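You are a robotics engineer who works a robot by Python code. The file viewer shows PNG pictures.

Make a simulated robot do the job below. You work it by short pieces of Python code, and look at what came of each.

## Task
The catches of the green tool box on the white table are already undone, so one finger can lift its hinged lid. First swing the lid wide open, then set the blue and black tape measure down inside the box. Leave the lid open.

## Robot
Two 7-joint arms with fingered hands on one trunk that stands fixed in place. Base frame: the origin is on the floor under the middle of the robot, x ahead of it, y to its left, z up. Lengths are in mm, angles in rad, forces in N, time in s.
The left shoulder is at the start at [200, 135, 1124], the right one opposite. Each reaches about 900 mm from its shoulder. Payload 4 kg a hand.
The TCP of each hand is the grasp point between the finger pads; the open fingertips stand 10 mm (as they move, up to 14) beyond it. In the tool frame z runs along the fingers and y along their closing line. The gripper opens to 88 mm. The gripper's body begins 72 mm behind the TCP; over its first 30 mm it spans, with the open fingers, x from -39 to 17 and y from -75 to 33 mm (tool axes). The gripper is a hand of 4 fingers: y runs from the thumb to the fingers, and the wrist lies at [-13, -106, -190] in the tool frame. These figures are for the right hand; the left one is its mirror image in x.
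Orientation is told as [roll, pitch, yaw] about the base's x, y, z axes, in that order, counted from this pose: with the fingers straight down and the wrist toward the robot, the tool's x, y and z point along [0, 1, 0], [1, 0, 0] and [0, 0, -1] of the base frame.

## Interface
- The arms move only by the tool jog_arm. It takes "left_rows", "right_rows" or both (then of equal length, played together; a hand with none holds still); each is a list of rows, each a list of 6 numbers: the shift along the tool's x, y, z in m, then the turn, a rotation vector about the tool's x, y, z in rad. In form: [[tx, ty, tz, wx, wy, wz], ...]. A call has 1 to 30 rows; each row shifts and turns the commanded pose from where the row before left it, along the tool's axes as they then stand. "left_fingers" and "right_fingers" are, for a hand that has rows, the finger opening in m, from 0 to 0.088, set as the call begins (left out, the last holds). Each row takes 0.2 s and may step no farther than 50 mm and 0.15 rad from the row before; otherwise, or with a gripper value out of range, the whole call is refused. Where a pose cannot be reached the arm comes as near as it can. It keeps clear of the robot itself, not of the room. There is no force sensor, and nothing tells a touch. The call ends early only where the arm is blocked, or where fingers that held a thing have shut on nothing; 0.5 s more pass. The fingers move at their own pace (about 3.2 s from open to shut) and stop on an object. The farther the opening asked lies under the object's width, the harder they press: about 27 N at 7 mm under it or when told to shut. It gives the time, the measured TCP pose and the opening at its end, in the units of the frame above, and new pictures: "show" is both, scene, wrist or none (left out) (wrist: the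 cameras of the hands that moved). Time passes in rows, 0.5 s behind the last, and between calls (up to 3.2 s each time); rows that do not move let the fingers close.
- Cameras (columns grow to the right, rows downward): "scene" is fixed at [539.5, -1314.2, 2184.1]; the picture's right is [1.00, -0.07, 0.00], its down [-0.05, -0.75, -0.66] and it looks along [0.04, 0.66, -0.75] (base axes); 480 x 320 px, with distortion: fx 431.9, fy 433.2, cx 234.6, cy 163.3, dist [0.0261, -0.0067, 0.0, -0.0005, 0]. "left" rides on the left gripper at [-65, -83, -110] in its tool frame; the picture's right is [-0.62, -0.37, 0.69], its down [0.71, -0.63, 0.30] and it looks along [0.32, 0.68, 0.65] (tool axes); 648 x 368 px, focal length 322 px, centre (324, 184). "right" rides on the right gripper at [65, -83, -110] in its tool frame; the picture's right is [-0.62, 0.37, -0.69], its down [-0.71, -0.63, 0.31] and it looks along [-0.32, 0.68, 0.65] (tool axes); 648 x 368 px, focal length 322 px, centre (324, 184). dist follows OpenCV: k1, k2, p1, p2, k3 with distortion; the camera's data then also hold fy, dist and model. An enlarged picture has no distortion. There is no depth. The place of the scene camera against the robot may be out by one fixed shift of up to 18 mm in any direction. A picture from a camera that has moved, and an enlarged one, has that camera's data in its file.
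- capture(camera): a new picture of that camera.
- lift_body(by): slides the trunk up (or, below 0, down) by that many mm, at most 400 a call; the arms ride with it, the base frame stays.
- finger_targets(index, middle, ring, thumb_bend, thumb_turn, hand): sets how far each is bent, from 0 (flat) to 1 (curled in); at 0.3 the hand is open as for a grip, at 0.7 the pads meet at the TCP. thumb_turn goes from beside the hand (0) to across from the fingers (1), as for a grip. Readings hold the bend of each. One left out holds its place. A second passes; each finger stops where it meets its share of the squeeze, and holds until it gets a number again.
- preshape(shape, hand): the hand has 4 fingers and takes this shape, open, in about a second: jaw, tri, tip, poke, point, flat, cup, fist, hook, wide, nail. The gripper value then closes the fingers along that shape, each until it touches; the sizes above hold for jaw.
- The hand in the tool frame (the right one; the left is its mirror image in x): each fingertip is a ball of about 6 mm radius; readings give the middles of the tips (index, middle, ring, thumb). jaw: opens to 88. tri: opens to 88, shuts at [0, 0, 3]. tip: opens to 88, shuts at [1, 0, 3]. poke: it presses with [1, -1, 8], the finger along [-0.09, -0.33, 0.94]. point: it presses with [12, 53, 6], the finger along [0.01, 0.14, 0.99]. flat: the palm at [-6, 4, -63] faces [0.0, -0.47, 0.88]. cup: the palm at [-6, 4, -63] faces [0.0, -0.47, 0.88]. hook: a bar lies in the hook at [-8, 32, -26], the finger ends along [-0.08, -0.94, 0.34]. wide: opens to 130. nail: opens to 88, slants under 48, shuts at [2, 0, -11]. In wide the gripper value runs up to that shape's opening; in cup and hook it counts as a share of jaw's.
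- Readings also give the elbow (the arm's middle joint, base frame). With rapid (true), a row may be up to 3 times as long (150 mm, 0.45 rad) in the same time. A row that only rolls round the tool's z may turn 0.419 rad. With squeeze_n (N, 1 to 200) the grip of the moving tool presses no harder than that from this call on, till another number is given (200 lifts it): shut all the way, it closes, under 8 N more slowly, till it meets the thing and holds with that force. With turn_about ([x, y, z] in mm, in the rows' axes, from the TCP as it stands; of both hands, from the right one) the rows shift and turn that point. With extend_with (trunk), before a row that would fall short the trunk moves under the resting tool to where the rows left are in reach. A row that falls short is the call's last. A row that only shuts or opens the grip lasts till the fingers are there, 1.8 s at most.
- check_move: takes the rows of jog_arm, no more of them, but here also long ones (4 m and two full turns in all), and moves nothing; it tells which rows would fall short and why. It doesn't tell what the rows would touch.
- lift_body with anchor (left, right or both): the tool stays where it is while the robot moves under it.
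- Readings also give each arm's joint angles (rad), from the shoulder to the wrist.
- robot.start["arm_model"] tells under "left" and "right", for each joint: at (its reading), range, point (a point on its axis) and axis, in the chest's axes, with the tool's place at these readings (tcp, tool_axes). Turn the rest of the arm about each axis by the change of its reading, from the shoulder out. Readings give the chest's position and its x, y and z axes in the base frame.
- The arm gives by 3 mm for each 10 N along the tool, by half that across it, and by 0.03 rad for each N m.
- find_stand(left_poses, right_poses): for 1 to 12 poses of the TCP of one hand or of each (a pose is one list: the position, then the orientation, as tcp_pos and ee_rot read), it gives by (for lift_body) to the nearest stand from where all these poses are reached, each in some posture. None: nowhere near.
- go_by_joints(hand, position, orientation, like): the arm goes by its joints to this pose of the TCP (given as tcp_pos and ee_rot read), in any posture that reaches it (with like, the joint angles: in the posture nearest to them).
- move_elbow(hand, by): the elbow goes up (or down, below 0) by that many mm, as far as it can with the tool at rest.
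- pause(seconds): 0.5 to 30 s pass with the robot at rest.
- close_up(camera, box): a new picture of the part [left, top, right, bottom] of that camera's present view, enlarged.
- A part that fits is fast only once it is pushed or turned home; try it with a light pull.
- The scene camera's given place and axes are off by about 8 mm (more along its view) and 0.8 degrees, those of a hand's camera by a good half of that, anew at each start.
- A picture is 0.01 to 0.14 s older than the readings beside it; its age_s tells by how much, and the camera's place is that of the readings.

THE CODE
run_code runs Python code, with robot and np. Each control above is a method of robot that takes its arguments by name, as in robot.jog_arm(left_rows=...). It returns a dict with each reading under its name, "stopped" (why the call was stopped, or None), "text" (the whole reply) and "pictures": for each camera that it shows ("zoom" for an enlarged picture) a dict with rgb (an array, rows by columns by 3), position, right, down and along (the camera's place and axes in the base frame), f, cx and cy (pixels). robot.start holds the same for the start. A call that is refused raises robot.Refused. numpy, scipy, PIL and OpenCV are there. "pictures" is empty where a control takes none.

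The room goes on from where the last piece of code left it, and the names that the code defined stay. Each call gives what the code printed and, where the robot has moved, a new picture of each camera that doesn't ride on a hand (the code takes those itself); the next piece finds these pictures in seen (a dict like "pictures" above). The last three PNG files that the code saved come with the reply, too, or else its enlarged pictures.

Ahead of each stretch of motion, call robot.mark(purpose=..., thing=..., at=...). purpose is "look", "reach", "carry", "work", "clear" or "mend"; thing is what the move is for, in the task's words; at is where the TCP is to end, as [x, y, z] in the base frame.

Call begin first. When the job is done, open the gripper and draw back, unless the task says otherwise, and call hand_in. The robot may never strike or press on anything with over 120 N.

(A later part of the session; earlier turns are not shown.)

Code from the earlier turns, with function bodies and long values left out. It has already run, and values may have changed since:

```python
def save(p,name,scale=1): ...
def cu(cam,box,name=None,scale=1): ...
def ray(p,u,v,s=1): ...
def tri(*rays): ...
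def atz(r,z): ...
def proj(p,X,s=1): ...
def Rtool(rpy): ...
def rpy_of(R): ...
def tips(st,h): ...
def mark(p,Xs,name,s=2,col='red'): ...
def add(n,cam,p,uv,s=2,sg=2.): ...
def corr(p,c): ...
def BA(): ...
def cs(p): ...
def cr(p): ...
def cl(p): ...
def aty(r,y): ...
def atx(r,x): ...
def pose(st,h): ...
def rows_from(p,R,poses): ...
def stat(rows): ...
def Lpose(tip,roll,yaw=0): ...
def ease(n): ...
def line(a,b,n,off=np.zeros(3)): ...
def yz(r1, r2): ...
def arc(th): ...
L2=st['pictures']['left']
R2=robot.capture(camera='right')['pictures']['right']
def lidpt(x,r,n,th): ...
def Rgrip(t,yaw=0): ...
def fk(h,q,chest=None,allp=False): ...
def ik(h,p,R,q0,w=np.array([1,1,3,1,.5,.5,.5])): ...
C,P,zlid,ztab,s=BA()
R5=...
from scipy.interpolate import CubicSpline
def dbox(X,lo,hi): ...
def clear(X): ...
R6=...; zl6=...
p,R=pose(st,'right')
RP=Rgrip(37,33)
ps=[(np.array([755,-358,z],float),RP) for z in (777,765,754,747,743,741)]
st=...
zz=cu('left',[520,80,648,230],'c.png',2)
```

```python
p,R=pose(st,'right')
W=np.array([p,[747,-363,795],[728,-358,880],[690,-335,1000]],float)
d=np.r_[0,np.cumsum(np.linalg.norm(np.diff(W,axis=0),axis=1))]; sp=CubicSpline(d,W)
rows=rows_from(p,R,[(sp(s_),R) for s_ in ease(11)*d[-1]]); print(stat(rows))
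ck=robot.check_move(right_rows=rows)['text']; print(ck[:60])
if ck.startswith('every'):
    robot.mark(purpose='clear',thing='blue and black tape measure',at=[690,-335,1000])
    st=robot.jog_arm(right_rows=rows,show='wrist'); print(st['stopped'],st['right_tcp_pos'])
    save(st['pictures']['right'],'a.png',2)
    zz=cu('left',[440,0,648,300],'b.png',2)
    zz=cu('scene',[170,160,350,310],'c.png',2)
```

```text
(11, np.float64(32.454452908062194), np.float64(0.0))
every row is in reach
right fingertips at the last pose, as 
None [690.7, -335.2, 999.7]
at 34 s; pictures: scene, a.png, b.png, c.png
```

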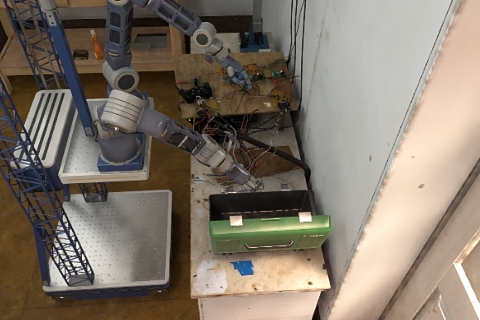

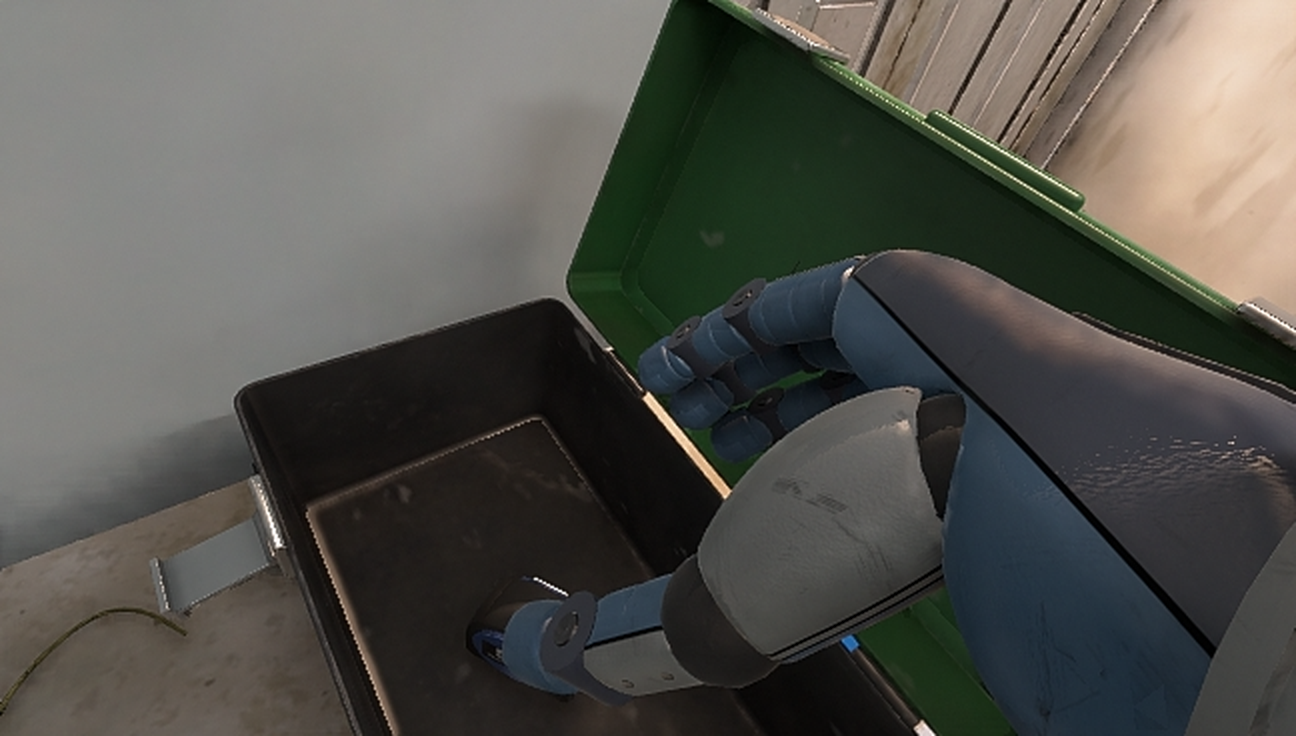

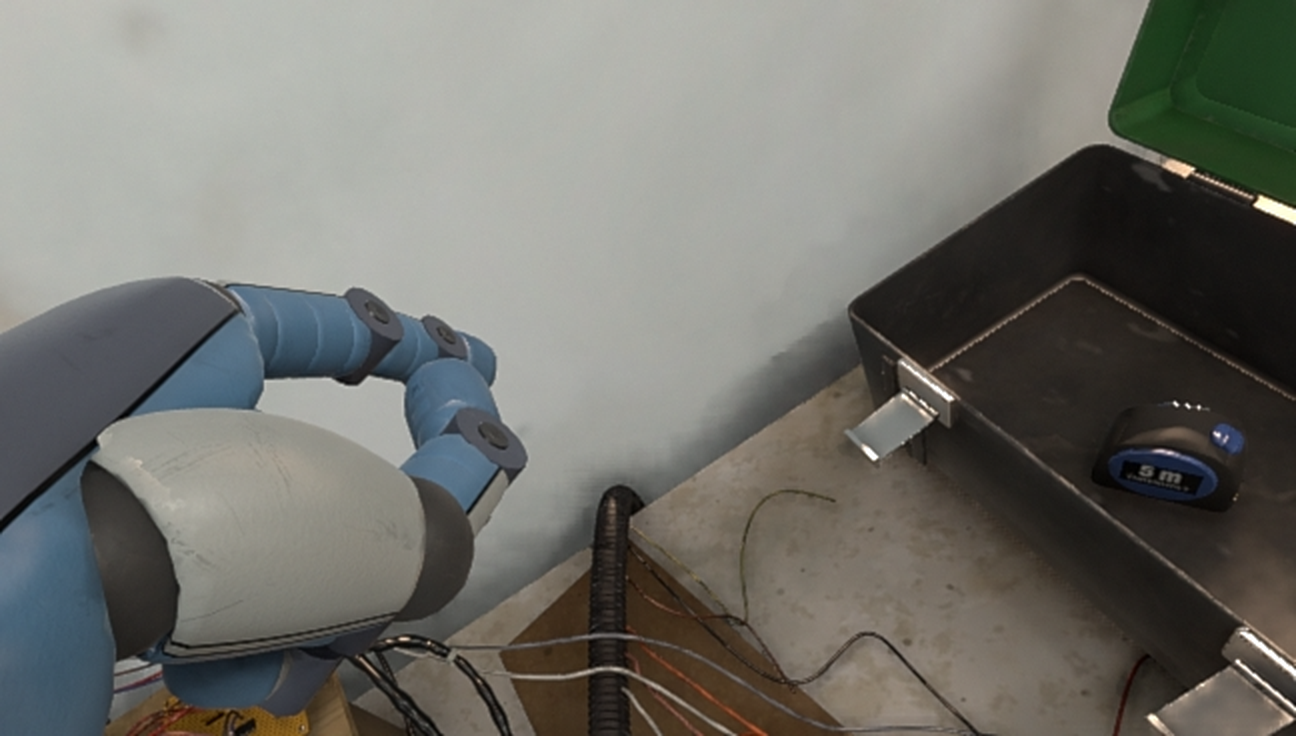

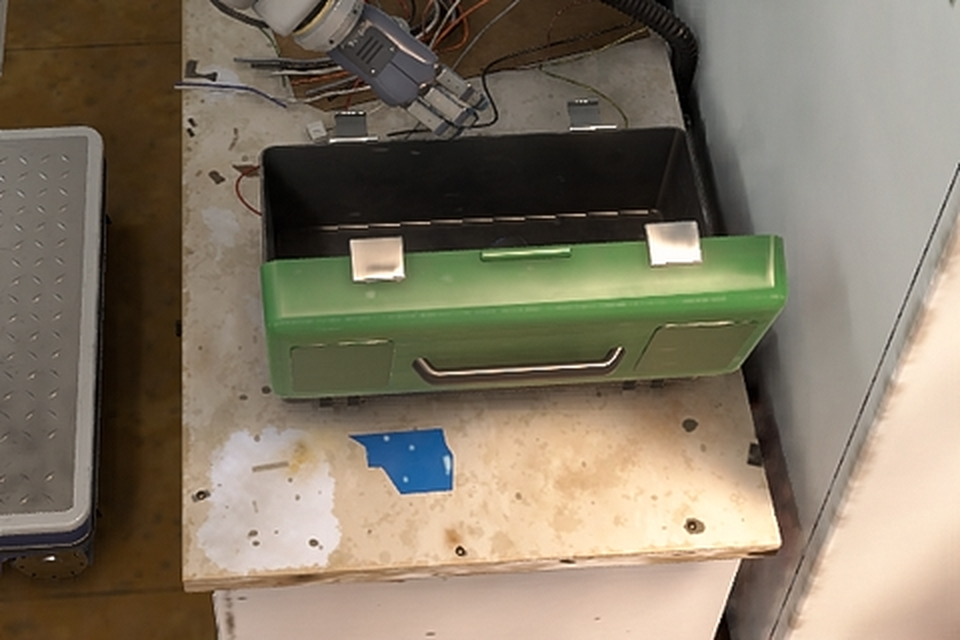

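Request:
hand_in()

```text
Handed in.
```

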